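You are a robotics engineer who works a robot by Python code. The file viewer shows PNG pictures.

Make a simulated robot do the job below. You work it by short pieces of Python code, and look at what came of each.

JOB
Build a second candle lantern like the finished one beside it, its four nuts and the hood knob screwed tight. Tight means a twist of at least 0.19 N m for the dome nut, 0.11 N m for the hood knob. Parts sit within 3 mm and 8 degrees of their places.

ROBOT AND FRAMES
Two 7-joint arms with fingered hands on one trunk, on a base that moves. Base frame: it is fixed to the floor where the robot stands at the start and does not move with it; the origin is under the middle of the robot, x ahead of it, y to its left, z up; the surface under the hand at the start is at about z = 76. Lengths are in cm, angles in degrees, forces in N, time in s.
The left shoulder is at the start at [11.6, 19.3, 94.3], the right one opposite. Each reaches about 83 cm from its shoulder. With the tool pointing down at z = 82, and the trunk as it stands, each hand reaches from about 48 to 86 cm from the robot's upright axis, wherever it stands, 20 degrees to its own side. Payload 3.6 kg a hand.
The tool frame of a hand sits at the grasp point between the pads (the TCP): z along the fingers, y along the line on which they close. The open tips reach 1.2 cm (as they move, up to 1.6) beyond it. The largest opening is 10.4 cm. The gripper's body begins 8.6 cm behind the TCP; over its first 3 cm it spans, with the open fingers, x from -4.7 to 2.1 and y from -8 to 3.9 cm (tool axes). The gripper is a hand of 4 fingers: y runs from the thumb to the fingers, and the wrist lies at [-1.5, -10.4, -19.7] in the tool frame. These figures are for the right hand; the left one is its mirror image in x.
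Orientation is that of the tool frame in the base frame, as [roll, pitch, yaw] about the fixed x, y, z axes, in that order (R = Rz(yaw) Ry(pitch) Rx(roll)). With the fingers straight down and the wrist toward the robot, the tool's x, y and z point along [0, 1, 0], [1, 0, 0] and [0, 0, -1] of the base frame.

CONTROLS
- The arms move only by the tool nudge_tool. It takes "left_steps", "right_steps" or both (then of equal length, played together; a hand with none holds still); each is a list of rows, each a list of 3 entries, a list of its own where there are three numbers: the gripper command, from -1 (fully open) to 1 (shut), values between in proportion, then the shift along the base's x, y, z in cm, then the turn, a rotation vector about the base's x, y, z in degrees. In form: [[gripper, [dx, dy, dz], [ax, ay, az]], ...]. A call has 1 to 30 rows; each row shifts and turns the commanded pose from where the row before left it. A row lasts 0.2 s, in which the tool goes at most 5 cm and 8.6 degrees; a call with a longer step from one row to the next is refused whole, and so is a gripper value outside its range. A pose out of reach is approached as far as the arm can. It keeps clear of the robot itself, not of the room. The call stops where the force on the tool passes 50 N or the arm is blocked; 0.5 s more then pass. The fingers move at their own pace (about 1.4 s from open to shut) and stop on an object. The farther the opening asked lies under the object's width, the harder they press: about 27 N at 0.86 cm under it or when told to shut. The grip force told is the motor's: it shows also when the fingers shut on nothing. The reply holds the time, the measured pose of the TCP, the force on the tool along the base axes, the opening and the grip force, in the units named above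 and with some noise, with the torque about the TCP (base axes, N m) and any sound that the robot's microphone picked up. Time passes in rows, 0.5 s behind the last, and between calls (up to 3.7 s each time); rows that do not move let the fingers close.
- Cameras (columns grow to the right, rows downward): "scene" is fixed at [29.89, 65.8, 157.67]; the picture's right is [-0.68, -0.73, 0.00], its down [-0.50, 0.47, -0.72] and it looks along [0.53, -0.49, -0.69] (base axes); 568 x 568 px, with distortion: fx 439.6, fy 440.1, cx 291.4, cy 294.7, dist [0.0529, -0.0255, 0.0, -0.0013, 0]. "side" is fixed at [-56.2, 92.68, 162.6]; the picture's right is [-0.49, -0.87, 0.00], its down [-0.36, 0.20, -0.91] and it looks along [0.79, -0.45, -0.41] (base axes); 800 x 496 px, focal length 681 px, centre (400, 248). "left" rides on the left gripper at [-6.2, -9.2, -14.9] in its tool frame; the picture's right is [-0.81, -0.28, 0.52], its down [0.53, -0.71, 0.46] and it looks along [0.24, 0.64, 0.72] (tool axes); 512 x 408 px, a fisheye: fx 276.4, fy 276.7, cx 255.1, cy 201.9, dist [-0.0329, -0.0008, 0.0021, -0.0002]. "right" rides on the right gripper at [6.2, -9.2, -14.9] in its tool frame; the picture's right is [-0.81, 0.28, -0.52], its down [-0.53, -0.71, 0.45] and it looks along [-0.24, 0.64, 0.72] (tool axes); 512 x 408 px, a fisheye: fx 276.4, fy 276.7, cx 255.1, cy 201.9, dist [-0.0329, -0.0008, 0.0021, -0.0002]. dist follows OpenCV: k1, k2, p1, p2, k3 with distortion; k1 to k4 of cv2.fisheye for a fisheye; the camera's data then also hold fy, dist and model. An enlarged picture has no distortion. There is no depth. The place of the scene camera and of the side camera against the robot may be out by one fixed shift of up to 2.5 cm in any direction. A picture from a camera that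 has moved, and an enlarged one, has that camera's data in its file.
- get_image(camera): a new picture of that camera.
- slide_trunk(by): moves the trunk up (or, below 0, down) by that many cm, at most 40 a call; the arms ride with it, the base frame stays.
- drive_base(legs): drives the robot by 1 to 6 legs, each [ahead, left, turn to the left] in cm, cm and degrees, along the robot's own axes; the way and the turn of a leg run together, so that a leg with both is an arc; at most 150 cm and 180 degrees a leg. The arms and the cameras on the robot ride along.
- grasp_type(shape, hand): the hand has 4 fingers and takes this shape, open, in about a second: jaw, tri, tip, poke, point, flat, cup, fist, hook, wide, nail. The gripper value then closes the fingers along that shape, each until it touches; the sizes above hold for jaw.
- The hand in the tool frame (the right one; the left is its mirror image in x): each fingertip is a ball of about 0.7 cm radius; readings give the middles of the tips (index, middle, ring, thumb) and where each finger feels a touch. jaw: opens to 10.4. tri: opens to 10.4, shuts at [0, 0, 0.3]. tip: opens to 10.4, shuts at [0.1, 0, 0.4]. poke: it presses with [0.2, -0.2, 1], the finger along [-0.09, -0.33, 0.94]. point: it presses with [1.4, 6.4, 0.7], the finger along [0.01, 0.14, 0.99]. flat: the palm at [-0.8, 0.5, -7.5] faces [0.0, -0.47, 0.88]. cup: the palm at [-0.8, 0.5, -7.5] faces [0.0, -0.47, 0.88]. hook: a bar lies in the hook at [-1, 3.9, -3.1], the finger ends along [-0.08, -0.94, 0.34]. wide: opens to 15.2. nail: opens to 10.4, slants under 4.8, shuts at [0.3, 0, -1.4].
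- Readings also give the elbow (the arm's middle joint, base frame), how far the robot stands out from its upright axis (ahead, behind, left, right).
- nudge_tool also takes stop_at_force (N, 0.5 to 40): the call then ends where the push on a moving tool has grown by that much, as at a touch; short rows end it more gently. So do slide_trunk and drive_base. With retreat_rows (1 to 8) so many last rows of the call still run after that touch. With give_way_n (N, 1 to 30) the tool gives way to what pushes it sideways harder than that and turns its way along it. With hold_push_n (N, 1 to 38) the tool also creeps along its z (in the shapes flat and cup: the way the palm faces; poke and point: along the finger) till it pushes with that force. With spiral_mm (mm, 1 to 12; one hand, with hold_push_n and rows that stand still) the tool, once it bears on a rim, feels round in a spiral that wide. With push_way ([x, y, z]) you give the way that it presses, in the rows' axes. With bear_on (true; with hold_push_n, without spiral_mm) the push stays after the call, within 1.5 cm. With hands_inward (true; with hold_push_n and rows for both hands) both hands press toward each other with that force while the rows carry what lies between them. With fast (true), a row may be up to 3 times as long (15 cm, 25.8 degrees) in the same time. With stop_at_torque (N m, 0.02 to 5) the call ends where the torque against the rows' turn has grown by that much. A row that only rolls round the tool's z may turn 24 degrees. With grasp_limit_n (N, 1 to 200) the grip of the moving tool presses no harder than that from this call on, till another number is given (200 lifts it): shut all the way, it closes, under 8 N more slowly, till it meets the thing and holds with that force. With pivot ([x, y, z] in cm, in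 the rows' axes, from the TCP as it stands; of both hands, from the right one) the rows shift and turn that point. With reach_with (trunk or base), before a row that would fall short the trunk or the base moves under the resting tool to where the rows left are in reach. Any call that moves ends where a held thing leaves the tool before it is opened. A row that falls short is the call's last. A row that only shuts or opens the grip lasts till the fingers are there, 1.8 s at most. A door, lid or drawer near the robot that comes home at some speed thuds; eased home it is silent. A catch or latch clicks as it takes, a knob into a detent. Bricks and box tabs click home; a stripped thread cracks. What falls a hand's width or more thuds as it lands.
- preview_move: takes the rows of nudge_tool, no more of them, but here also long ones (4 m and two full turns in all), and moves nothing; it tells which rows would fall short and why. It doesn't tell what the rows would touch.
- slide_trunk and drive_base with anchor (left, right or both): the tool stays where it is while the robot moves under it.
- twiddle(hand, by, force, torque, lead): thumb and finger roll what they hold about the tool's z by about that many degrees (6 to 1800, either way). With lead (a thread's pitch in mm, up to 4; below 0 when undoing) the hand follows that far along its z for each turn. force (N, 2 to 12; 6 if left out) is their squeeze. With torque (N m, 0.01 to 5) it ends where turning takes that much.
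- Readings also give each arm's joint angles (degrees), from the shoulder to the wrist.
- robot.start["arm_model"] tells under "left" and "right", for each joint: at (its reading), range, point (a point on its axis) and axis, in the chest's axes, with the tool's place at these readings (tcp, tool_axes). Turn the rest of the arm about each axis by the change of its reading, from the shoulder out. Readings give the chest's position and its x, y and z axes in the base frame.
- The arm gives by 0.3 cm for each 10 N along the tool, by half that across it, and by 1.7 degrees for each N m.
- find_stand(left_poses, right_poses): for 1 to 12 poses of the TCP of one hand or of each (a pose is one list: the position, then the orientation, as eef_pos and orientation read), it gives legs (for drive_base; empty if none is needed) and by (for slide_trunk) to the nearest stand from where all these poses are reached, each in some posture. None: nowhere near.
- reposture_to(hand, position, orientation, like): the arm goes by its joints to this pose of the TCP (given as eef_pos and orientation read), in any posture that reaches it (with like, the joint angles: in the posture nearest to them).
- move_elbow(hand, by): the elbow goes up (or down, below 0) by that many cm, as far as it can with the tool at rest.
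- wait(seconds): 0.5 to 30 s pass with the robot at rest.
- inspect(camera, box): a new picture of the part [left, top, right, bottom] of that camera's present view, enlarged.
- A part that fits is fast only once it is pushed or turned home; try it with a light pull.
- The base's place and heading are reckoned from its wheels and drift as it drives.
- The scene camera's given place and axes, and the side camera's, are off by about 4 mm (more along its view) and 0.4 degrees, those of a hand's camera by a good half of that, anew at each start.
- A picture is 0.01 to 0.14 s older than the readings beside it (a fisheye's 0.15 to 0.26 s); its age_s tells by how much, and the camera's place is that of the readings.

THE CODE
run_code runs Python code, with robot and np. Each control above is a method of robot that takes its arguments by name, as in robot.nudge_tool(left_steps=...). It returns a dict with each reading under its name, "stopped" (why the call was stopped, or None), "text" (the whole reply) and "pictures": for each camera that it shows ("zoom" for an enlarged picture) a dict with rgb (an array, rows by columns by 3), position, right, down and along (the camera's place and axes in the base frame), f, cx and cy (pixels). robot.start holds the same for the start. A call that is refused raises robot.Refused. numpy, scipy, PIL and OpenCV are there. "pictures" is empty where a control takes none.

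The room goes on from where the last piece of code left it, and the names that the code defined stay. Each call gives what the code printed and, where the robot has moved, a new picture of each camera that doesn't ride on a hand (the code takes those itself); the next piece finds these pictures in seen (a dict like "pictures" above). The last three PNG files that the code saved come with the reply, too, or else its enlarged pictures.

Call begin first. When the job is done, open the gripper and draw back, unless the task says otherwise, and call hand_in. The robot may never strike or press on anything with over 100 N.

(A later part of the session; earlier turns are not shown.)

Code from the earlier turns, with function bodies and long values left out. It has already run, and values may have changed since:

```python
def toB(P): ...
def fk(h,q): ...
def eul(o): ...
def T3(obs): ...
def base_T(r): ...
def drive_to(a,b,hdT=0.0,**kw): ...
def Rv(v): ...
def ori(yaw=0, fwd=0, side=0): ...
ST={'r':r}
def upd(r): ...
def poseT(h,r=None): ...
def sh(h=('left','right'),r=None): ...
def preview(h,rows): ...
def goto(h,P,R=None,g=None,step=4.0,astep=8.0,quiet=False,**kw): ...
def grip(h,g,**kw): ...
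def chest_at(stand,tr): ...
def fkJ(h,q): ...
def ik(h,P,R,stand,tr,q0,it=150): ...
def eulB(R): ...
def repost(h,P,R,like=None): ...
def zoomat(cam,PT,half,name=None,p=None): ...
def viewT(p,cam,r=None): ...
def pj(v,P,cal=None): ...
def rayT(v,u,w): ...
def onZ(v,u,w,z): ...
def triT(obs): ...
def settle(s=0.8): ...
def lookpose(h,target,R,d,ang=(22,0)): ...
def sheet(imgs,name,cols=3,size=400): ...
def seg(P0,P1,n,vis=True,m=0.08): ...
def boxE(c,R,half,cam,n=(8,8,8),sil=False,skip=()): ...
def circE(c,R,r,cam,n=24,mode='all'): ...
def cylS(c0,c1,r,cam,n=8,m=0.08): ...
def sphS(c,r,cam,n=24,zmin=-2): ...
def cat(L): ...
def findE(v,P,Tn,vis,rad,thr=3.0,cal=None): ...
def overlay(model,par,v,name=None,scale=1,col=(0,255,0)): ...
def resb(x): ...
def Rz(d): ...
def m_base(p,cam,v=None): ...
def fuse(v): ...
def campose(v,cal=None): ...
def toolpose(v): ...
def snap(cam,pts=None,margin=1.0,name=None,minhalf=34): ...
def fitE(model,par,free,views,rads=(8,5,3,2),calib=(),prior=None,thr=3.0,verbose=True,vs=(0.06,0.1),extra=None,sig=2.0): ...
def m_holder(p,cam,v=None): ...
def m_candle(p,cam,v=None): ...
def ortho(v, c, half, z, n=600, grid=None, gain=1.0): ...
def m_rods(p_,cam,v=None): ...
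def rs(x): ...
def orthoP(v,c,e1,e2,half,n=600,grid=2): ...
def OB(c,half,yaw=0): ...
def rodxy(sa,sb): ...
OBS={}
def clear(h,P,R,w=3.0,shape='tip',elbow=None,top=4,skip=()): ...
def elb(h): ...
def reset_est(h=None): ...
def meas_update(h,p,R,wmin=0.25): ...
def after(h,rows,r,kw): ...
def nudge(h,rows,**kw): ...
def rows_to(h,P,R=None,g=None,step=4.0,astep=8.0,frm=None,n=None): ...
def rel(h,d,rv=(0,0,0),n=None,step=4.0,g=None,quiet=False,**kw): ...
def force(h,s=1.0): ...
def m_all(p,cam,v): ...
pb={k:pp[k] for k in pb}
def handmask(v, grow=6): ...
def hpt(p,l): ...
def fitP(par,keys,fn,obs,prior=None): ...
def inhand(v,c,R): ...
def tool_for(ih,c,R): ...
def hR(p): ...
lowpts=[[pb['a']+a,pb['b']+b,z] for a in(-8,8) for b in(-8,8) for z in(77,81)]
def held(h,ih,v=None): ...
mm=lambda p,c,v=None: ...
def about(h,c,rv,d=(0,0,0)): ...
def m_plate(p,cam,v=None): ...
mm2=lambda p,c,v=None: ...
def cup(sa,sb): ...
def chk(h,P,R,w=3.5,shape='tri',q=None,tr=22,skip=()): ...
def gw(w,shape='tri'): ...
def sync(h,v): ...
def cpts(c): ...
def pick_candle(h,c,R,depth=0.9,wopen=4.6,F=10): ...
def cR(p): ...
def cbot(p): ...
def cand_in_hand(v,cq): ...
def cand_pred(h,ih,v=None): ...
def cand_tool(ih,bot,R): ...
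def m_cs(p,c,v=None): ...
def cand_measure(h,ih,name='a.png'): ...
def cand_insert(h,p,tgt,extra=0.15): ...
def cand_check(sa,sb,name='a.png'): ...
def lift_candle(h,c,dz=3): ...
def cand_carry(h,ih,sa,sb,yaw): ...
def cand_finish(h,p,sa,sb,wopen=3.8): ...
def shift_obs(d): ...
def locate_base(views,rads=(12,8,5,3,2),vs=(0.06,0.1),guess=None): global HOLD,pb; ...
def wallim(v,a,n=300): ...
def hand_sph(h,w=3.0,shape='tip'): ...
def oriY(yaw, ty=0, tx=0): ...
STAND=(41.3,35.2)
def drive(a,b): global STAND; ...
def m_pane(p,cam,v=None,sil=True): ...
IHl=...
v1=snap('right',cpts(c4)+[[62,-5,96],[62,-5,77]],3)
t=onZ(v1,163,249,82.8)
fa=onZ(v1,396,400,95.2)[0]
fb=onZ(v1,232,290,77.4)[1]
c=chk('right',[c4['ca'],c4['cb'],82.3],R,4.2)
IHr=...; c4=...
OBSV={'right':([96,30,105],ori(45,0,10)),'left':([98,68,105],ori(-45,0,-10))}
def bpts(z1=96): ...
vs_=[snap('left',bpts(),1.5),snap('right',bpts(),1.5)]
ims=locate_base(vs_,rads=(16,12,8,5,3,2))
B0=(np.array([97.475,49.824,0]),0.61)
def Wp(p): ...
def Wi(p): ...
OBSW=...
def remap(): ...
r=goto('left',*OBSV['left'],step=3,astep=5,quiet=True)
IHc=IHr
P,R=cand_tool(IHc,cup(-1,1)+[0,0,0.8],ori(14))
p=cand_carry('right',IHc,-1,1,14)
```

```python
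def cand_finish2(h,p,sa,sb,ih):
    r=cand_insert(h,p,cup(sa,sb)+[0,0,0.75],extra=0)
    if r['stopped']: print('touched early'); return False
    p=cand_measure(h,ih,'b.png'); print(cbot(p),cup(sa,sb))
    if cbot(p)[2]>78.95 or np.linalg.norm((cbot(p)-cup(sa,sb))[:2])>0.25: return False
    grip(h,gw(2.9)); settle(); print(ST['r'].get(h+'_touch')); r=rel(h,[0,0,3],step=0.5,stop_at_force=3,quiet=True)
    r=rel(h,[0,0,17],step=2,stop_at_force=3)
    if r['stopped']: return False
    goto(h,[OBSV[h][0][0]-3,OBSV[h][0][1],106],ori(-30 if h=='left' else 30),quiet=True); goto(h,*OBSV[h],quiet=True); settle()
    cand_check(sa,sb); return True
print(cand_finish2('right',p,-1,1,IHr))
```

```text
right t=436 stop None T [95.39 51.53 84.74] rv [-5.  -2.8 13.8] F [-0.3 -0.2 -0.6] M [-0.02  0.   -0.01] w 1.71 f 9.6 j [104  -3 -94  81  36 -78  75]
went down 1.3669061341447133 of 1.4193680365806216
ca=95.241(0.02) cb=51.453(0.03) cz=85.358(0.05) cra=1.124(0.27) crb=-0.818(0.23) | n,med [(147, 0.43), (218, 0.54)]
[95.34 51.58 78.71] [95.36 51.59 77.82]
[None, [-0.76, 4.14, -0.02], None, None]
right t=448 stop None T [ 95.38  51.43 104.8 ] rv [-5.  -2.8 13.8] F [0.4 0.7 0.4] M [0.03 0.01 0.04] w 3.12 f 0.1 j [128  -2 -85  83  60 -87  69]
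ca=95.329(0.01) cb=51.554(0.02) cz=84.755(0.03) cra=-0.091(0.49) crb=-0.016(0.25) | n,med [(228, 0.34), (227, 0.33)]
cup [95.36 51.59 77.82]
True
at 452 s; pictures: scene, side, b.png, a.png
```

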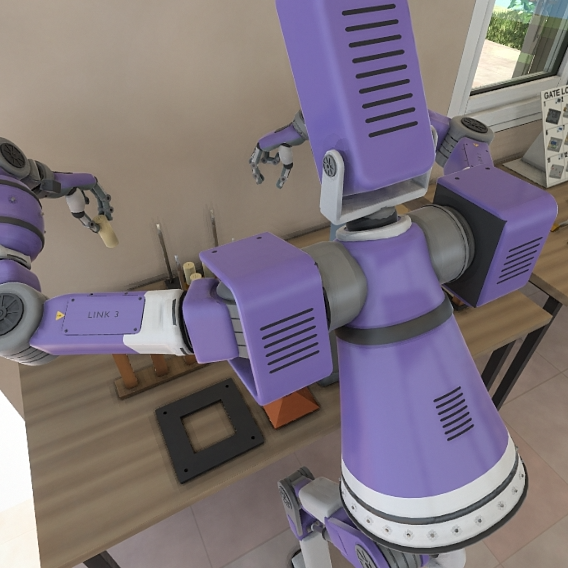

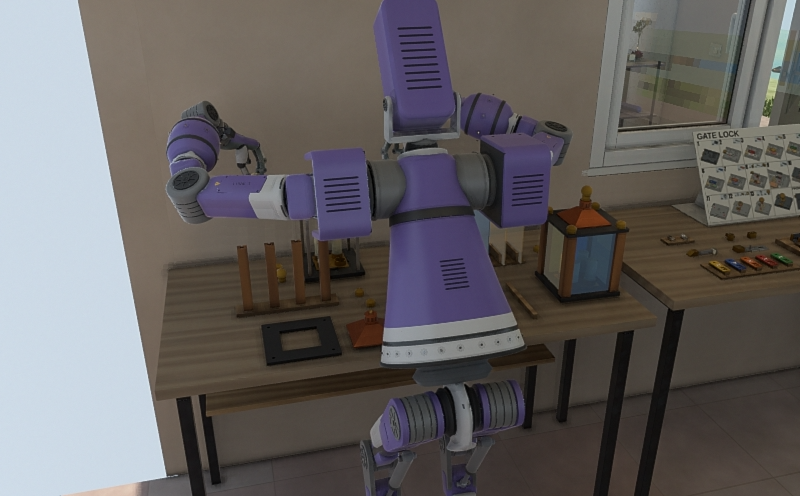

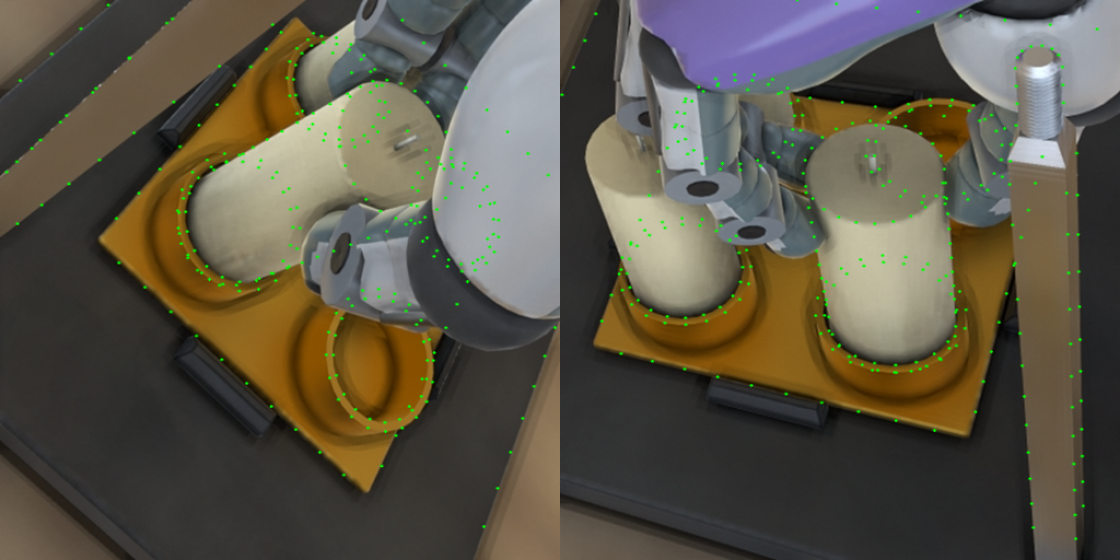

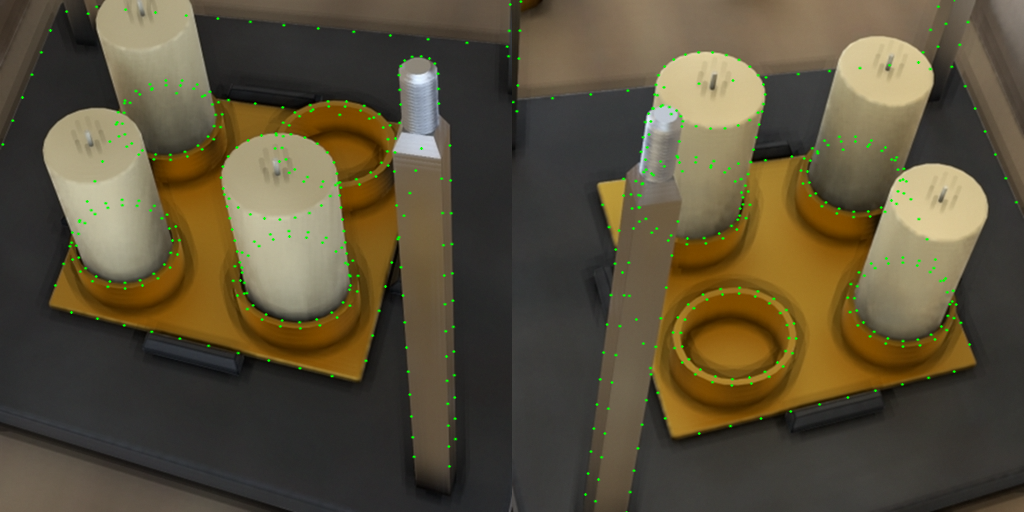

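```python
OBSV['right']=([99,29,102],ori(52,0,12)); print(chk('right',*OBSV['right']))
r=goto('right',*OBSV['right'],quiet=True); print(elb('right'))
IHc=IHl
P,R=cand_tool(IHc,cup(-1,-1)+[0,0,0.8],ori(-14)); print(chk('left',P,R,2.5))
p=cand_carry('left',IHc,-1,-1,-14)
```

```text
(0.01, [111, 44, -73, 95, 95, -56, -3], [(5.0, 'wall', 12), (5.6, 'modeltop', 40), (9.5, 'modelhood', 40)])
[ 72.69  -3.21 113.4 ]
(0.0, [84, 46, -69, 112, 39, -68, 52], [(-0.2, 'cb', 29), (2.0, 'posts', 37), (2.6, 'rodFL', 4)])
left t=463 stop None T [95.28 46.66 86.21] rv [ -2.6  -0.3 -14.2] F [ 0.7 -0.1 -1.5] M [-0.01 -0.01  0.01] w 1.82 f 10.0 j [ 90  47 -73 113  42 -68  55]
[(0.5, 'cb', 28), (2.9, 'rodFL', 9), (3.0, 'rodFR', 7), (3.8, 'posts', 37)]
ca=95.290(0.02) cb=46.490(0.03) cz=86.742(0.04) cra=1.517(0.24) crb=-0.454(0.18) | n,med [(128, 0.37), (169, 0.46)]
[95.34 46.67 80.09] [95.36 46.59 77.82]
at 464 s; pictures: scene, side, a.png
```

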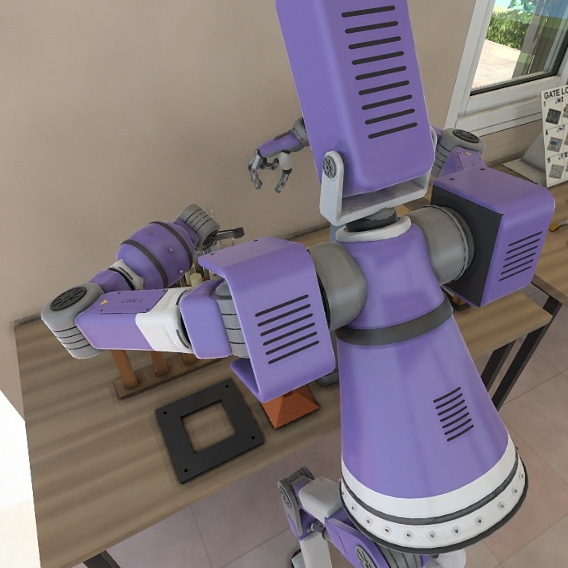

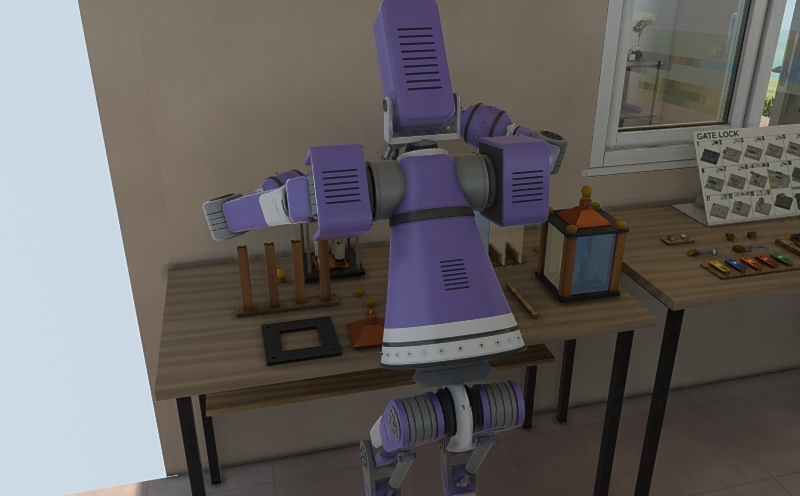

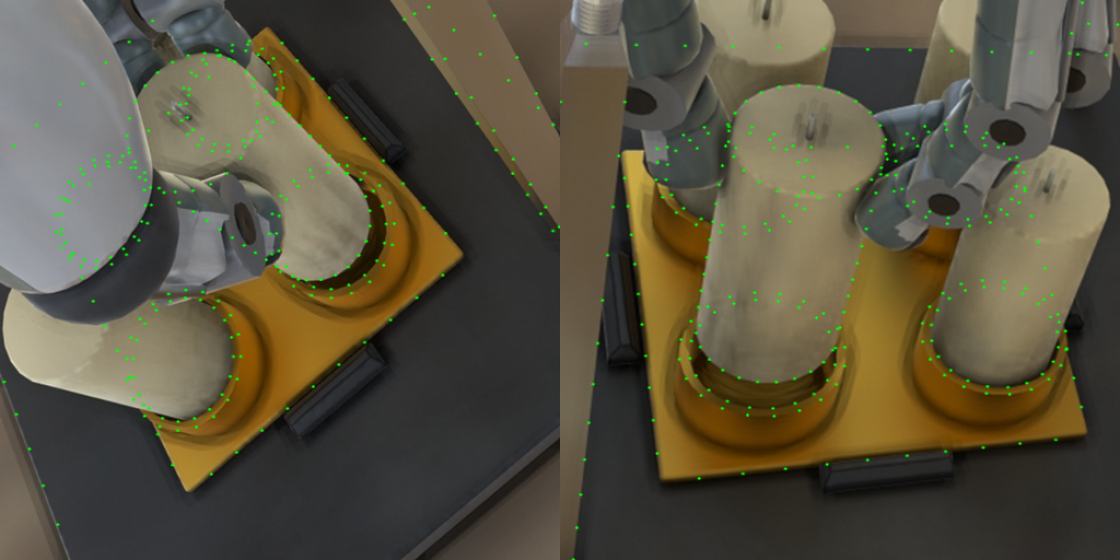

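```python
print(cand_finish2('left',p,-1,-1,IHl))
for s_ in((1,1),(1,-1),(-1,1)): cand_check(*s_,name='c.png')
import os
vs_=[snap('left',lowpts+[[100,49,86]],1),snap('right',lowpts+[[100,49,86]],1)]
sheet([v['rgb'] for v in vs_],'a.png',2,512); os.remove('c.png'); os.remove('b.png')
```

```text
left t=468 stop None T [95.45 46.78 84.8 ] rv [ -2.6  -0.3 -14.2] F [-0.1 -0.7 -0.2] M [-0.01 -0.   -0.01] w 2.0 f 9.8 j [ 88  46 -74 112  40 -66  55]
went down 1.44709135741671 of 1.5277087473105695
ca=95.284(0.02) cb=46.489(0.03) cz=85.251(0.04) cra=1.092(0.29) crb=-0.304(0.22) | n,med [(102, 0.53), (159, 0.43)]
[95.32 46.62 78.6 ] [95.36 46.59 77.82]
None
left t=479 stop None T [ 95.36  46.68 104.7 ] rv [ -2.6  -0.3 -14.2] F [-0.4  0.2 -0.1] M [ 0.03 -0.03 -0.05] w 3.08 f 0.1 j [110  44 -63 114  64 -87  51]
ca=95.377(0.01) cb=46.612(0.02) cz=84.765(0.02) cra=-0.371(0.51) crb=0.009(0.23) | n,med [(214, 0.38), (207, 0.39)]
cup [95.36 46.59 77.82]
True
ca=100.346(0.01) cb=51.602(0.02) cz=84.757(0.03) cra=-0.044(0.50) crb=-0.039(0.29) | n,med [(216, 0.4), (225, 0.36)]
cup [100.36  51.6   77.82]
ca=100.306(0.02) cb=46.623(0.02) cz=84.764(0.02) cra=-0.062(0.45) crb=-0.038(0.28) | n,med [(220, 0.34), (220, 0.41)]
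cup [100.36  46.6   77.82]
ca=95.330(0.01) cb=51.554(0.02) cz=84.753(0.02) cra=-0.143(0.50) crb=-0.088(0.22) | n,med [(211, 0.41), (233, 0.38)]
cup [95.36 51.59 77.82]
at 483 s; pictures: scene, side, a.png
```

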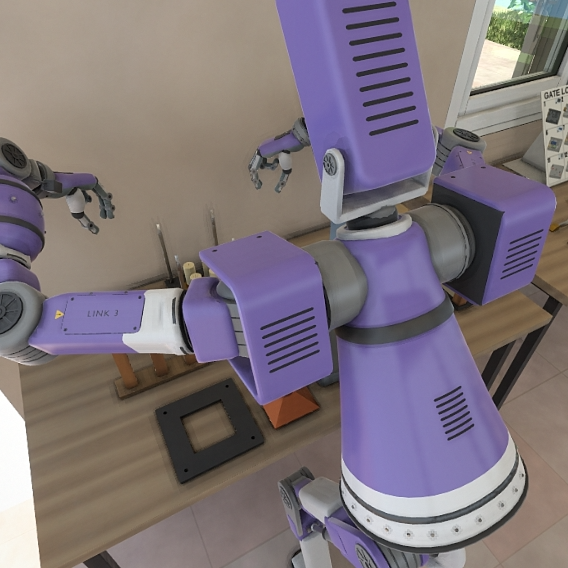

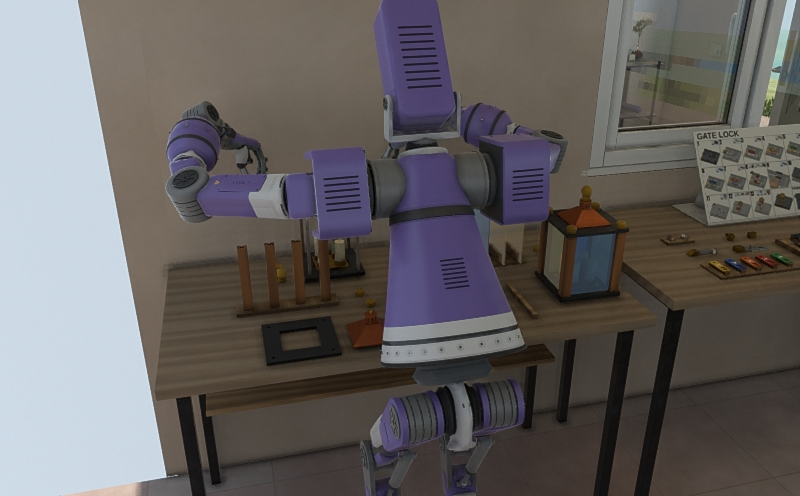

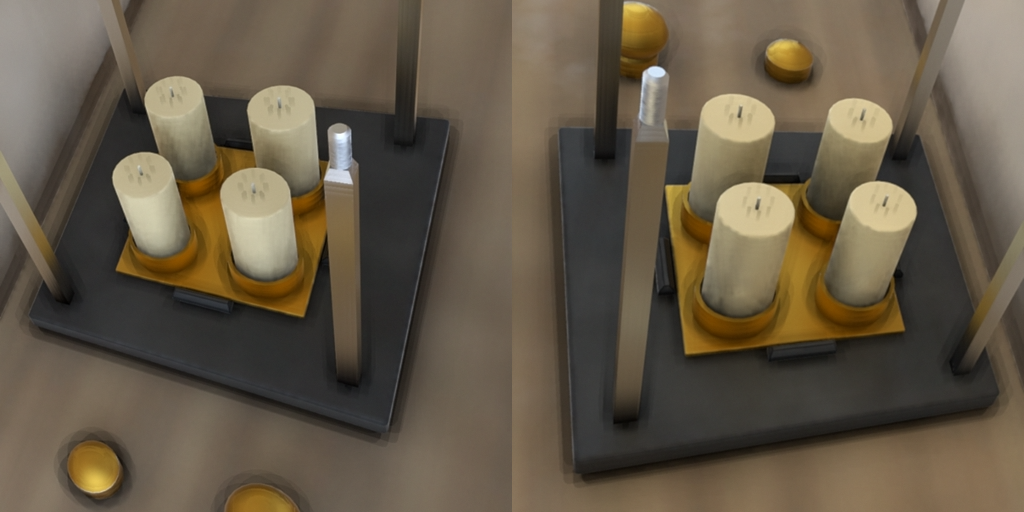

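```python
def postR(p): return Rz(p['qy'])@Rv([p['qra'],p['qrb'],0]) if False else Rv([p['qra'],p['qrb'],0])@Rz(p['qy'])
def m_post(p,cam,v=None,top=True):
    # grooves face the post's +x and -y
    R=postR(p); t=np.array([p['qa'],p['qb'],p['qz']]); w=p['qw']; Lq=p['qL']
    L=boxE(t-R[:,2]*Lq/2,R,[w,w,Lq/2],cam,(0,0,16))
    l=(cam-t)@R; up=l[2]>0
    g,d,hh_=p['qg'],w-p['qd'],p['qh']
    out=[(-w,-w),(-g,-w),(-g,-d),(g,-d),(g,-w),(w,-w),(w,-g),(d,-g),(d,g),(w,g),(w,w),(-w,w),(-w,-w)]
    for (x0,y0),(x1,y1) in zip(out[:-1],out[1:]):
        ln=np.hypot(x1-x0,y1-y0); n=6 if ln>1.5 else 2
        L.append(seg(t+R@[x0,y0,0],t+R@[x1,y1,0],n,up and top,0.2))
        if n==6 or (abs(x0)==w and abs(x1)==w) or (abs(y0)==w and abs(y1)==w):
            nx=np.array([x0/w if x0==x1 else 0,y0/w if y0==y1 else 0,0]); vis=(l@nx)>w+0.3
            L.append(seg(t+R@[x0,y0,-Lq],t+R@[x1,y1,-Lq],n,vis,0.2))
    ho=[(-hh_,-hh_),(hh_,-hh_),(hh_,hh_),(-hh_,hh_),(-hh_,-hh_)]
    for (x0,y0),(x1,y1) in zip(ho[:-1],ho[1:]): L.append(seg(t+R@[x0,y0,0],t+R@[x1,y1,0],3,up and top,0.2))
    for s in(-1,1):
        L.append(seg(t+R@[w,s*g,0],t+R@[w,s*g,-Lq],10,l[0]>w+0.5)); L.append(seg(t+R@[s*g,-w,0],t+R@[s*g,-w,-Lq],10,l[1]<-w-0.5))
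    return L
POST=dict(qw=1.2,qL=16.8,qg=0.3,qd=0.55,qh=0.47,qy=0,qra=0,qrb=0)
rackb=[74.5,67.8,61.2,54.6]
ppts=[Wp([76.5+a,b,z]) for a in(-2,2) for b in(53,76) for z in(77,94.5)]
PV=[]
for h,P,R in [('left',[84,78,108],ori(-20,-5,0)),('left',[80,70,110],ori(5,-10,0)),('right',[84,46,108],ori(20,-8,0))]:
    if h=='right': goto('left',[88,80,112],ori(-20),quiet=True)
    t=preview(h,rows_to(h,P,R))['text']
    if 'every row' not in t: print('skip',t[:200]); continue
    goto(h,P,R,quiet=True); settle(); PV.append(snap(h,ppts,1))
posts=[]
for b in rackb:
    c=Wp([76.5,b,94.4]); posts.append(dict(POST,qa=c[0],qb=c[1],qz=94.4))
sheet([overlay(lambda p,c,v=None:sum([m_post(q,c) for q in posts],[]),{},v) for v in PV],'a.png',3,512)
```

```text
at 491 s; pictures: scene, side, a.png
```

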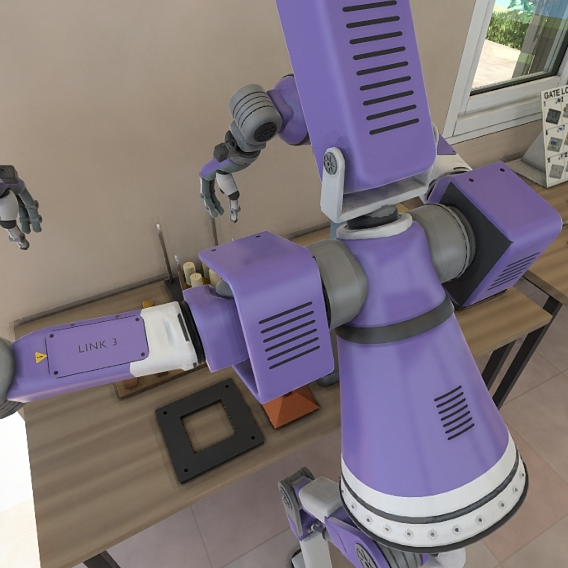

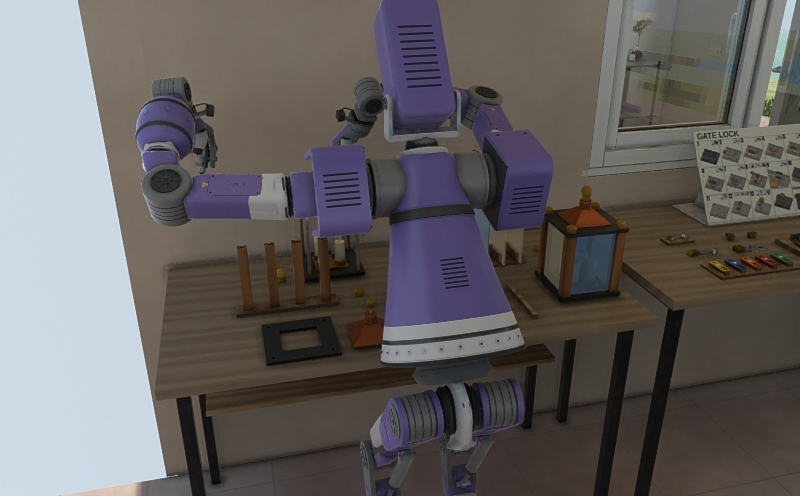

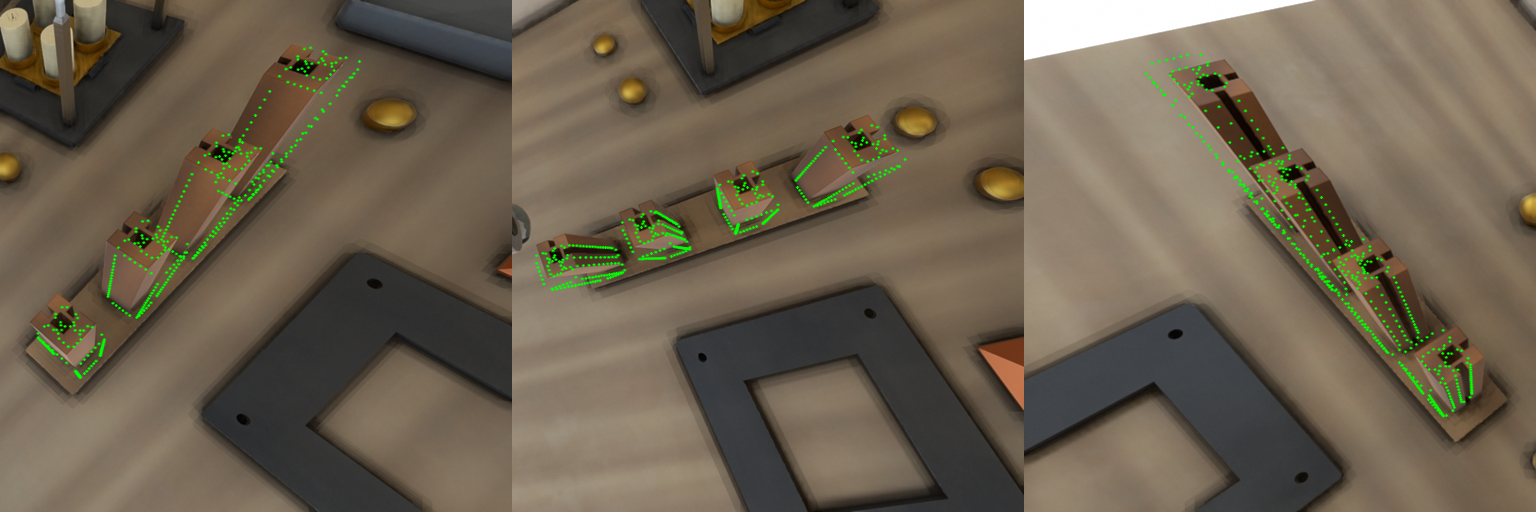

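```python
A,B,C=PV
picks=[[(A,63,323),(B,555-512,256),(C,1211-1024,81)],[(A,141,238),(B,641-512,222),(C,1295-1024,172)],[(A,221,153),(B,742-512,183),(C,1371-1024,261)],[(A,303,66),(B,858-512,139),(C,1452-1024,353)]]
pp=dict(POST)
for i,o_ in enumerate(picks):
    X,e=triT(o_); print(X,e); pp.update({'qa%d'%i:X[0],'qb%d'%i:X[1],'qy%d'%i:0.}); pp['qz']=X[2]
def m_rack(p,cam,v=None):
    return sum([m_post(dict(p,qa=p['qa%d'%i],qb=p['qb%d'%i],qy=p['qy%d'%i]),cam) for i in range(4)],[])
fr=[k+str(i) for i in range(4) for k in('qa','qb','qy')]
pp=fitE(m_rack,pp,fr+['qz','qw'],PV,rads=(5,3),verbose=False)
pp=fitE(m_rack,pp,fr+['qz','qw','qL','qg','qd','qh'],PV,rads=(3,2,1.5))
for k in('qw','qL','qg','qd','qh'): POST[k]=pp[k]
posts=[dict(POST,qa=pp['qa%d'%i],qb=pp['qb%d'%i],qy=pp['qy%d'%i],qz=pp['qz']) for i in range(4)]
sheet([overlay(m_rack,pp,v,scale=1.5) for v in (PV[0],PV[2])],'a.png',2,768)
```

```text
[77.77 73.66 94.03] [0.08, 0.1, 0.07]
[77.81 67.07 93.92] [0.11, 0.12, 0.11]
[77.71 60.49 94.1 ] [0.07, 0.04, 0.03]
[77.66 53.85 94.02] [0.08, 0.06, 0.05]
qa0=77.803(0.05) qb0=73.676(0.07) qy0=-1.167(0.59) qa1=77.716(0.04) qb1=67.072(0.05) qy1=-0.462(0.48) qa2=77.637(0.04) qb2=60.464(0.05) qy2=-0.697(0.48) qa3=77.561(0.04) qb3=53.851(0.06) qy3=-0.460(0.46) qz=93.941(0.14) qw=1.203(0.01) qL=16.373(0.17) qg=0.215(0.01) qd=0.552(0.02) qh=0.432(0.01) | n,med [(397, 0.16), (433, 0.14), (455, 0.19)]
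at 491 s; pictures: a.png
```

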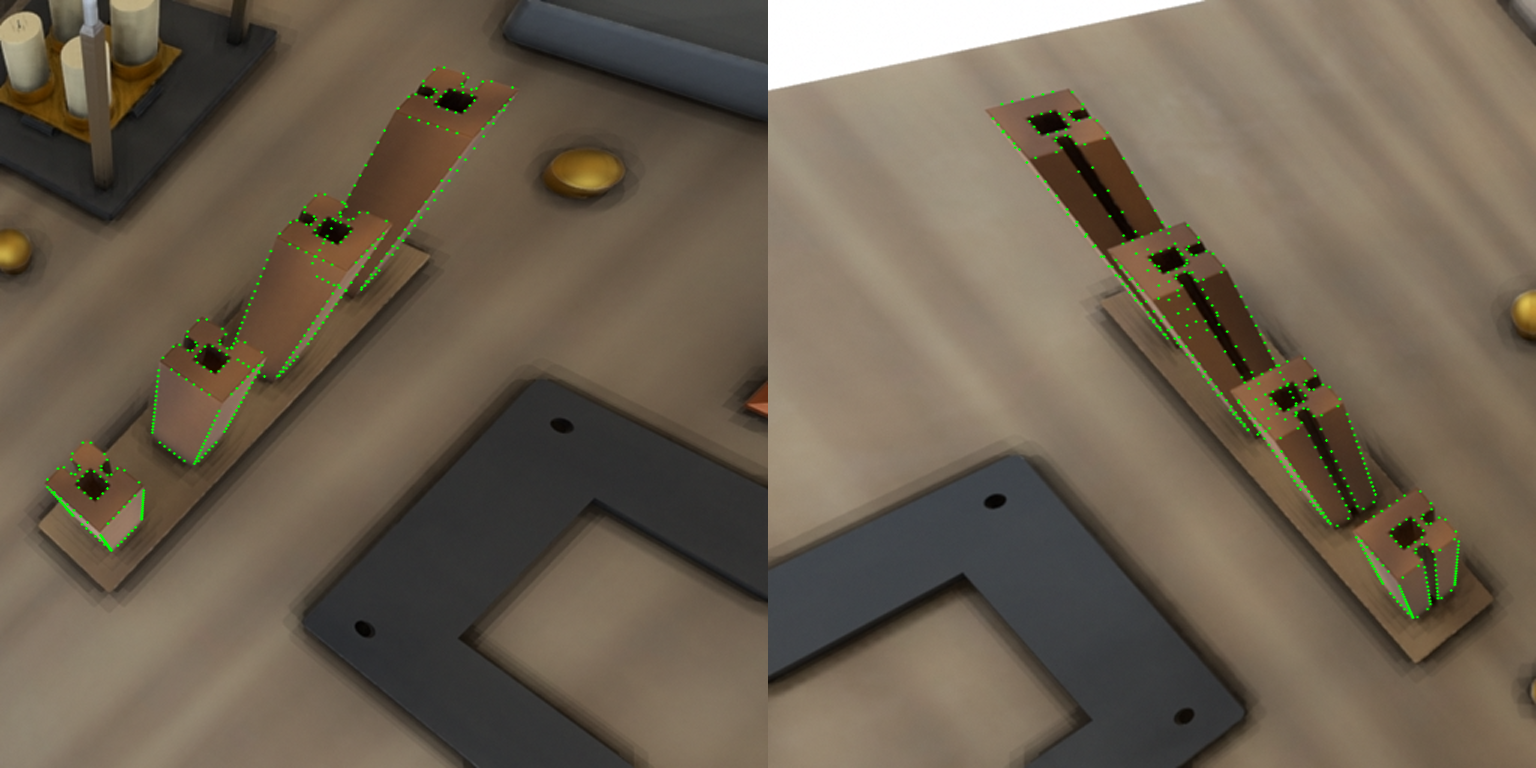

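```python
OBSW['posts']=(Wi([77.68,63.76,85]),[1.3,11.3,9]); remap()
qL0=[110,50,-65,95,75,-80,30]; qR0=[115,30,-85,100,65,-75,60]
def rodT(n): return np.r_[rodxy(*dict(FL=(-1,1),FR=(-1,-1),BL=(1,1),BR=(1,-1))[n]),0]
for tr in(22,30):
    print('trunk',tr)
    for lab,h,P,R,sk in [('FL pick','left',[77.7,67,93],oriY(0),('posts',)),('FL hi','left',rodT('FL')+[0,0,113],oriY(0),()),
      ('BL pick','left',[77.7,60.5,93],oriY(0,20),('posts',)),('BL hi','left',rodT('BL')+[0,0,113],oriY(-90,20),()),('BL lo','left',rodT('BL')+[0,0,93.5],oriY(-90,20),('rodBL',)),
      ('BR pick','left',[77.8,73.7,93],oriY(90,20),('posts',)),('BR pick hi','left',[77.8,73.7,106],oriY(90,20),('posts',)),('BR hi','left',rodT('BR')+[0,0,113],oriY(-90,20),()),('BR lo','left',rodT('BR')+[0,0,93.5],oriY(-90,20),('rodBR',)),
      ('FR pick','right',[77.6,53.9,93],oriY(0,-10),('posts',)),('FR hi','right',rodT('FR')+[0,0,113],oriY(90,-10),()),('FR lo','right',rodT('FR')+[0,0,93.5],oriY(90,-10),('rodFR',))]:
        print(lab,R[:,2],chk(h,P,R,3.2,'tri',qL0 if h=='left' else qR0,tr,sk))
```

```text
trunk 22
FL pick [ 0.  0. -1.] (1.61, [87, 103, -70, 142, 60, -52, 51], [(12.7, 'rodFL', 26), (23.0, 'cb', 25), (23.5, 'rodBL', 30)])
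FL hi [ 0.  0. -1.] (0.01, [122, 56, -61, 118, 75, -99, 56], [(12.5, 'wall', 30), (15.8, 'rodFL', 24), (18.9, 'rodBL', 28)])
BL pick [ 0.    0.34 -0.94] (4.71, [96, 63, -73, 142, 49, -106, 65], [(8.0, 'rodFL', 30), (17.1, 'rodFR', 20), (19.9, 'cb', 30)])
BL hi [ 0.34  0.   -0.94] (0.01, [119, 39, -56, 64, 102, -89, -68], [(2.8, 'wall', 32), (15.5, 'rodBL', 24), (18.5, 'posts', 40)])
BL lo [ 0.34  0.   -0.94] (0.0, [98, 45, -61, 73, 100, -68, -76], [(2.8, 'wall', 32), (7.1, 'cb', 24), (7.3, 'rodBR', 30)])
BR pick [-0.34  0.   -0.94] (0.0, [143, 66, -127, 120, 81, -113, 133], [(10.3, 'rodFL', 0), (17.3, 'rodBL', 0), (18.3, 'wall', 0)])
BR pick hi [-0.34  0.   -0.94] (3.5, [168, 54, -141, 113, 97, -113, 124], [(18.3, 'wall', 0), (21.0, 'rodFL', 22), (26.2, 'rodBL', 0)])
BR hi [ 0.34  0.   -0.94] (0.0, [120, 27, -59, 69, 96, -82, -54], [(2.7, 'wall', 32), (15.5, 'rodBR', 24), (18.6, 'posts', 40)])
BR lo [ 0.34  0.   -0.94] (0.01, [101, 32, -67, 78, 91, -62, -59], [(2.7, 'wall', 32), (7.6, 'cb', 23), (8.3, 'rodFL', 37)])
FR pick [ 0.   -0.17 -0.98] (0.0, [115, -18, -94, 99, 56, -111, 108], [(7.3, 'rodFL', 30), (12.7, 'rodFR', 30), (18.6, 'cb', 30)])
FR hi [ 0.17 -0.   -0.98] (0.0, [126, 22, -70, 91, 102, -75, -21], [(15.3, 'wall', 6), (15.7, 'rodFR', 24), (18.8, 'rodFL', 24)])
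FR lo [ 0.17 -0.   -0.98] (0.0, [112, 27, -86, 100, 87, -54, -21], [(7.3, 'rodFL', 30), (9.8, 'cb', 28), (10.6, 'rodBR', 33)])
trunk 30
FL pick [ 0.  0. -1.] (0.0, [74, 93, -84, 137, 31, -48, 69], [(12.7, 'rodFL', 26), (23.0, 'cb', 25), (23.5, 'rodBL', 30)])
FL hi [ 0.  0. -1.] (0.0, [106, 59, -69, 120, 65, -87, 58], [(12.5, 'wall', 30), (15.8, 'rodFL', 24), (18.9, 'rodBL', 28)])
BL pick [ 0.    0.34 -0.94] (0.82, [79, 66, -90, 142, 21, -94, 73], [(8.0, 'rodFL', 30), (17.1, 'rodFR', 20), (19.9, 'cb', 30)])
BL hi [ 0.34  0.   -0.94] (0.01, [103, 39, -60, 63, 102, -80, -75], [(2.8, 'wall', 32), (15.5, 'rodBL', 24), (18.7, 'rodBR', 24)])
BL lo [ 0.34  0.   -0.94] (0.0, [85, 38, -65, 59, 103, -62, -89], [(2.8, 'wall', 32), (7.1, 'cb', 24), (7.3, 'rodBR', 30)])
BR pick [-0.34  0.   -0.94] (0.0, [100, 64, -101, 109, 66, -112, 131], [(10.3, 'rodFL', 0), (17.3, 'rodBL', 0), (18.3, 'wall', 0)])
BR pick hi [-0.34  0.   -0.94] (0.0, [144, 61, -132, 115, 87, -113, 129], [(18.3, 'wall', 0), (21.0, 'rodFL', 22), (26.2, 'rodBL', 0)])
BR hi [ 0.34  0.   -0.94] (0.0, [105, 27, -64, 67, 96, -72, -60], [(2.7, 'wall', 32), (15.5, 'rodBR', 24), (19.0, 'rodBL', 23)])
BR lo [ 0.34  0.   -0.94] (0.0, [88, 27, -71, 64, 94, -54, -71], [(2.7, 'wall', 32), (7.6, 'cb', 23), (8.7, 'rodBL', 21)])
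FR pick [ 0.   -0.17 -0.98] (0.0, [98, -17, -104, 92, 47, -102, 107], [(7.3, 'rodFL', 30), (12.7, 'rodFR', 30), (18.6, 'cb', 30)])
FR hi [ 0.17 -0.   -0.98] (0.0, [112, 24, -79, 92, 98, -65, -25], [(15.3, 'wall', 6), (15.7, 'rodFR', 24), (18.8, 'rodFL', 24)])
FR lo [ 0.17 -0.   -0.98] (0.0, [99, 23, -95, 90, 88, -43, -30], [(7.3, 'rodFL', 30), (9.8, 'cb', 28), (10.6, 'rodBR', 33)])
at 491 s; pictures: none, as the robot has not moved
```

```python
r=goto('right',[92,28,106],ori(40,0,5),quiet=True)
r=goto('left',[92,68,104],ori(-30,0,0),quiet=True)
r=upd(robot.slide_trunk(by=8)); settle(); reset_est(); TR=30; print(ST['r']['trunk travel left (down, up)'])
def chk(h,P,R,w=3.5,shape='tri',q=None,tr=None,skip=()):
    e,q,el=ik(h,P,R,STAND,TR if tr is None else tr,q if q is not None else ST['r'][h+'_joint angles']); return e,q.astype(int).tolist(),clear(h,np.array(P,float),R,w,shape,el,3,skip)
vs_=[snap('left',bpts(),1.5),snap('right',bpts(),1.5)]
ims=locate_base(vs_,rads=(6,4,3,2)); remap()
qk=['qa','qb','qz','qy','qra','qrb']
def qpts(q,lo=None):
    R=postR(q); t=np.array([q['qa'],q['qb'],q['qz']]); return [t+R@[x,y,z] for x in(-1.2,1.2) for y in(-1.2,1.2) for z in(0,-q['qL'])]
def pick_post(h,q,R,depth=1.3,F=18):
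    r=goto(h,[q['qa'],q['qb'],q['qz']+3.0],R,g=gw(4.2),step=3,quiet=True,stop_at_force=5); settle()
    assert not r['stopped']
    v=handmask(snap(h,qpts(q),1.0)); q=fitE(m_post,q,['qa','qb','qy'],[v],rads=(8,5,3,2),vs=None); sync(h,v)
    im=overlay(m_post,q,v)
    r=goto(h,np.array([q['qa'],q['qb'],q['qz']-depth])-R@[0,0,0.38],R,step=1.0,stop_at_force=3)
    assert not r['stopped']
    r=grip(h,1.0,grasp_limit_n=F); settle(); sh(h); print(r[h+'_fingertips'],r.get(h+'_touch'))
    return q,im
q=posts[2]; R=ori(q['qy'])
print(chk('left',[q['qa'],q['qb'],93],R))
r=goto('left',[q['qa'],q['qb'],104],R,g=gw(4.2),quiet=True); 
q,im=pick_post('left',q,R)
r=rel('left',[0,0,2],n=8,stop_at_force=12); print(force('left'))
v=handmask(snap('left',qpts(dict(q,qz=q['qz']+2)),1.5))
q2=fitE(m_post,dict(q,qz=q['qz']+2),qk,[v],rads=(8,5,3,2),vs=None,prior=dict(qz=0.1))
sheet([im,overlay(m_post,q2,v)],'a.png',2,512)
```

```text
[-47.4, 6.2]
a=97.823(0.06) b=49.190(0.06) yaw=0.126(0.08) | n,med [(331, 0.27), (322, 0.22)]
(0.28, [28, 77, -34, 142, 29, -67, 66], [(0.5, 'posts', 24), (8.3, 'rodFL', 30), (18.3, 'rodFR', 26)])
qa=77.731(0.01) qb=60.413(0.00) qy=-0.616(0.28) | n,med [(115, 0.15)]
left t=500 stop None T [ 79.48  61.35 102.37] rv [-0.2  0.5 -4. ] F [-0.8  0.1  0.2] M [-0.01 -0.   -0.03] w 4.2 f 0.1 j [ 44  83 -28 144  53 -72  58]
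left t=503 stop None T [ 79.47  61.35 102.36] rv [-0.2  0.5 -4. ] F [ 1.2 -0.2 -0.3] M [-0.    0.01 -0.01] w 0.0 f 17.9 j [ 44  83 -28 144  53 -72  58]
[[-0.9, 0.36, 0.44], [0.96, 0.35, 0.28], [2.49, -0.72, -5.8], [-0.03, -0.14, 0.25]] None
left t=505 stop None T [ 79.62  61.44 104.38] rv [-0.6  0.6 -4. ] F [-0.2  0.1 -0.4] M [ 0.    0.   -0.03] w 0.0 f 17.6 j [ 47  83 -26 144  58 -74  56]
(array([-0.19, -0.46, -0.5 ]), array([-0.01, -0.  ,  0.01]))
qa=77.827(0.03) qb=60.568(0.02) qz=95.964(0.10) qy=-0.713(0.41) qra=-0.519(0.18) qrb=0.940(0.31) | n,med [(69, 0.25)]
at 506 s; pictures: scene, side, a.png
```

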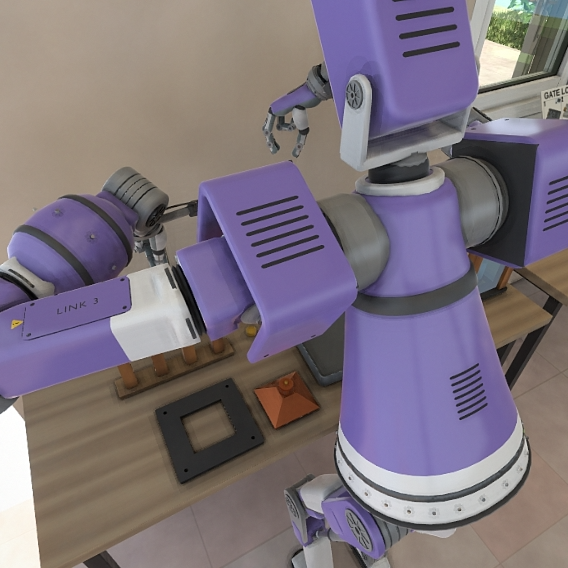

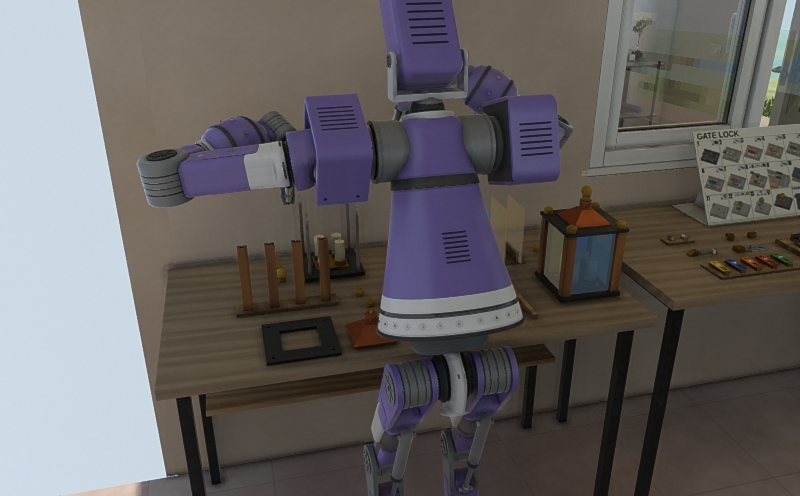

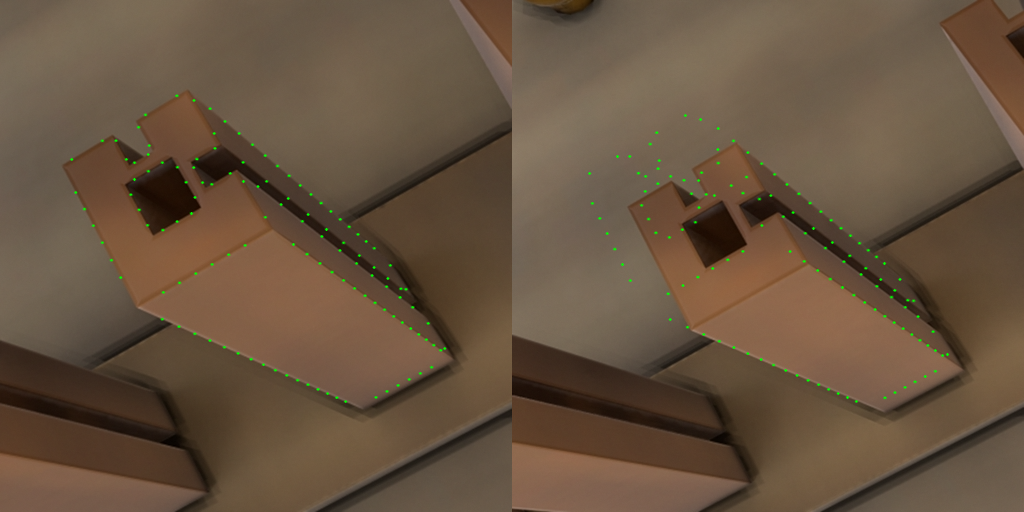

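```python
def goto(h,P,R=None,g=None,step=4.0,astep=8.0,quiet=False,**kw):
    rows=rows_to(h,P,R,g,step,astep)
    pr_=rows if len(rows)<=30 else rows_to(h,P,R,g,frm=None,n=30)
    t=preview(h,pr_)['text']
    if 'every row' not in t: raise RuntimeError(t.split('\n')[0])
    for i in range(0,len(rows),30):
        r=nudge(h,rows[i:i+30],**kw)
        if r['stopped']: break
    if not quiet or r['stopped']: sh(h)
    if not r['stopped'] and P is not None and np.linalg.norm(poseT(h)[0]-np.array(P))>0.8: sh(h); raise RuntimeError('not arrived')
    return r
reset_est()
q_=dict(posts[2]); 
r=goto('left',[86,66,108],ori(-10),g=gw(4.2)); print(elb('left'))
S0_=STAND
for a_ in(37.5,35):
    STAND=(a_,36); print('stand',STAND)
    for lab,h,P,R,sk in [('FL pick','left',[77.7,60.5,92.5],oriY(0),('posts',)),('FL pick hi','left',[77.7,60.5,106],oriY(0),('posts',)),
      ('BL pick','left',[77.7,67,93],oriY(0,15),('posts',)),('BL pick hi','left',[77.7,67,106],oriY(0,15),('posts',)),('BL hi','left',rodT('BL')+[0,0,113],oriY(-90,15),()),('BL lo','left',rodT('BL')+[0,0,93.5],oriY(-90,15),('rodBL',)),
      ('BR pick','left',[77.8,73.7,93],oriY(90,15),('posts',)),('BR pick hi','left',[77.8,73.7,106],oriY(90,15),('posts',)),('BR hi','left',rodT('BR')+[0,0,113],oriY(-90,15),()),('BR lo','left',rodT('BR')+[0,0,93.5],oriY(-90,15),('rodBR',)),
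      ('FR pick','right',[77.6,53.9,93],oriY(0,-10),('posts',)),('FR hi','right',rodT('FR')+[0,0,113],oriY(90,-10),()),('FR lo','right',rodT('FR')+[0,0,93.5],oriY(90,-10),('rodFR',))]:
        print(lab,chk(h,P,R,3.2,'tri',qL0 if h=='left' else qR0,30,sk)[:2])
STAND=S0_
```

```text
left t=507 stop None T [ 85.73  65.81 108.01] rv [ 0.3 -0.2 -9.7] F [ 0.1 -0.2 -0.1] M [-0.02 -0.01 -0.04] w 4.35 f 0.1 j [ 55  78 -23 127  69 -74  33]
[ 53.34  85.71 119.98]
stand (37.5, 36)
FL pick (0.01, [75, 76, -81, 134, 31, -63, 72])
FL pick hi (0.01, [94, 80, -70, 140, 59, -77, 63])
BL pick (0.0, [79, 79, -84, 134, 27, -71, 64])
BL pick hi (0.01, [96, 82, -74, 140, 52, -83, 53])
BL hi (0.01, [114, 17, -62, 14, 100, -89, -96])
BL lo (0.44, [96, 15, -62, 11, 104, -74, -109])
BR pick (0.01, [93, 60, -91, 103, 60, -112, 128])
BR pick hi (0.0, [136, 59, -122, 108, 81, -113, 127])
BR hi (0.01, [111, 11, -63, 32, 98, -80, -76])
BR lo (0.01, [94, 8, -65, 23, 100, -65, -92])
FR pick (0.01, [99, -15, -103, 86, 46, -97, 101])
FR hi (0.0, [112, 19, -77, 79, 100, -67, -34])
FR lo (0.0, [97, 19, -91, 77, 94, -47, -42])
stand (35, 36)
FL pick (0.0, [77, 73, -80, 129, 34, -62, 69])
FL pick hi (0.0, [94, 76, -70, 135, 59, -76, 61])
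BL pick (0.0, [80, 75, -83, 129, 29, -70, 62])
BL pick hi (0.0, [97, 79, -74, 134, 52, -83, 51])
BL hi (1.69, [114, 17, -61, 15, 99, -86, -96])
BL lo (2.17, [97, 13, -63, 8, 104, -71, -111])
BR pick (0.0, [92, 56, -88, 97, 59, -113, 124])
BR pick hi (0.0, [132, 56, -118, 102, 80, -113, 124])
BR hi (1.0, [115, 2, -62, 11, 98, -79, -87])
BR lo (1.55, [98, 0, -63, 6, 101, -64, -102])
FR pick (0.0, [100, -15, -103, 82, 46, -94, 98])
FR hi (0.0, [111, 16, -77, 71, 101, -68, -40])
FR lo (0.0, [96, 16, -88, 68, 97, -49, -49])
at 507 s; pictures: scene, side
```

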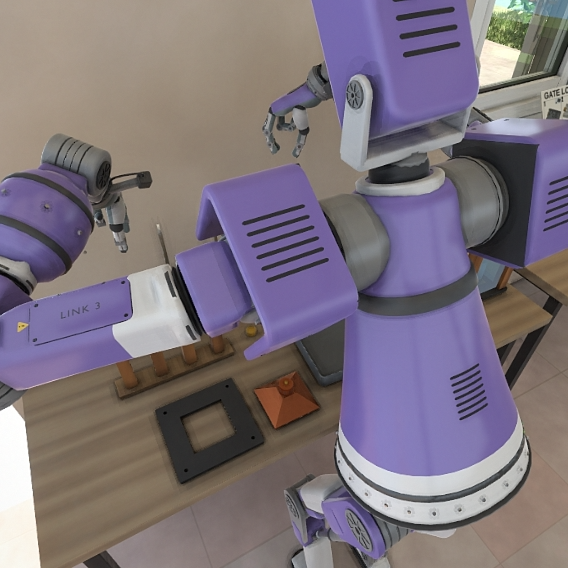

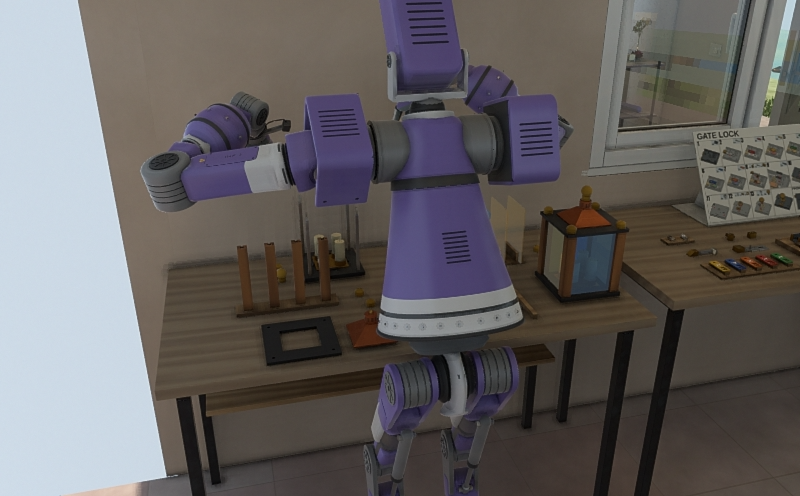

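```python
postsW=[dict(q,**dict(zip(('qa','qb'),Wi([q['qa'],q['qb'],0])[:2]))) for q in posts]
for q in postsW: q['qy']-=pb['yaw']-B0[1]
def postT(i):
    q=dict(postsW[i]); c=Wp([q['qa'],q['qb'],0]); q.update(qa=c[0],qb=c[1],qy=q['qy']+pb['yaw']-B0[1]); q.update({k:POST[k] for k in('qw','qL','qg','qd','qh')}); return q
POST['qL']=16.75
r=drive(39.4,36)
OBSV={'right':([97,29,106],ori(50,0,12)),'left':([97,69,106],ori(-48,0,-12))}
goto('left',*OBSV['left'],quiet=True); goto('right',*OBSV['right'],quiet=True); settle(); print(elb('left'),elb('right'))
vs_=[snap('left',bpts(),1.5),snap('right',bpts(),1.5)]
ims=locate_base(vs_,rads=(12,8,5,3,2)); remap()
q=postT(2); R=ori(q['qy'])
print(chk('right',[q['qa'],q['qb'],92.5],R,skip=('posts',)),chk('right',rodT('FL')+[0,0,113],R),chk('right',rodT('FL')+[0,0,93],R))
```

```text
drive None [39.25 35.9  -0.5 ]
[ 63.96  78.11 115.13] [ 68.66   0.72 114.2 ]
a=97.821(0.05) b=49.091(0.06) yaw=0.100(0.08) | n,med [(320, 0.3), (334, 0.25)]
(0.01, [74, -21, -84, 79, 15, -102, 87], [(7.6, 'rodFL', 30), (17.3, 'rodFR', 12), (19.2, 'cb', 30)]) (0.0, [105, -17, -66, 66, 38, -101, 70], [(12.4, 'wall', 30), (15.8, 'rodFL', 28), (18.8, 'rodBL', 24)]) (0.0, [79, -16, -72, 63, 16, -86, 71], [(1.4, 'rodFL', 33), (7.2, 'rodBL', 30), (7.9, 'posts', 22)])
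at 513 s; pictures: scene, side, 667_zoom.png, 669_zoom.png
```

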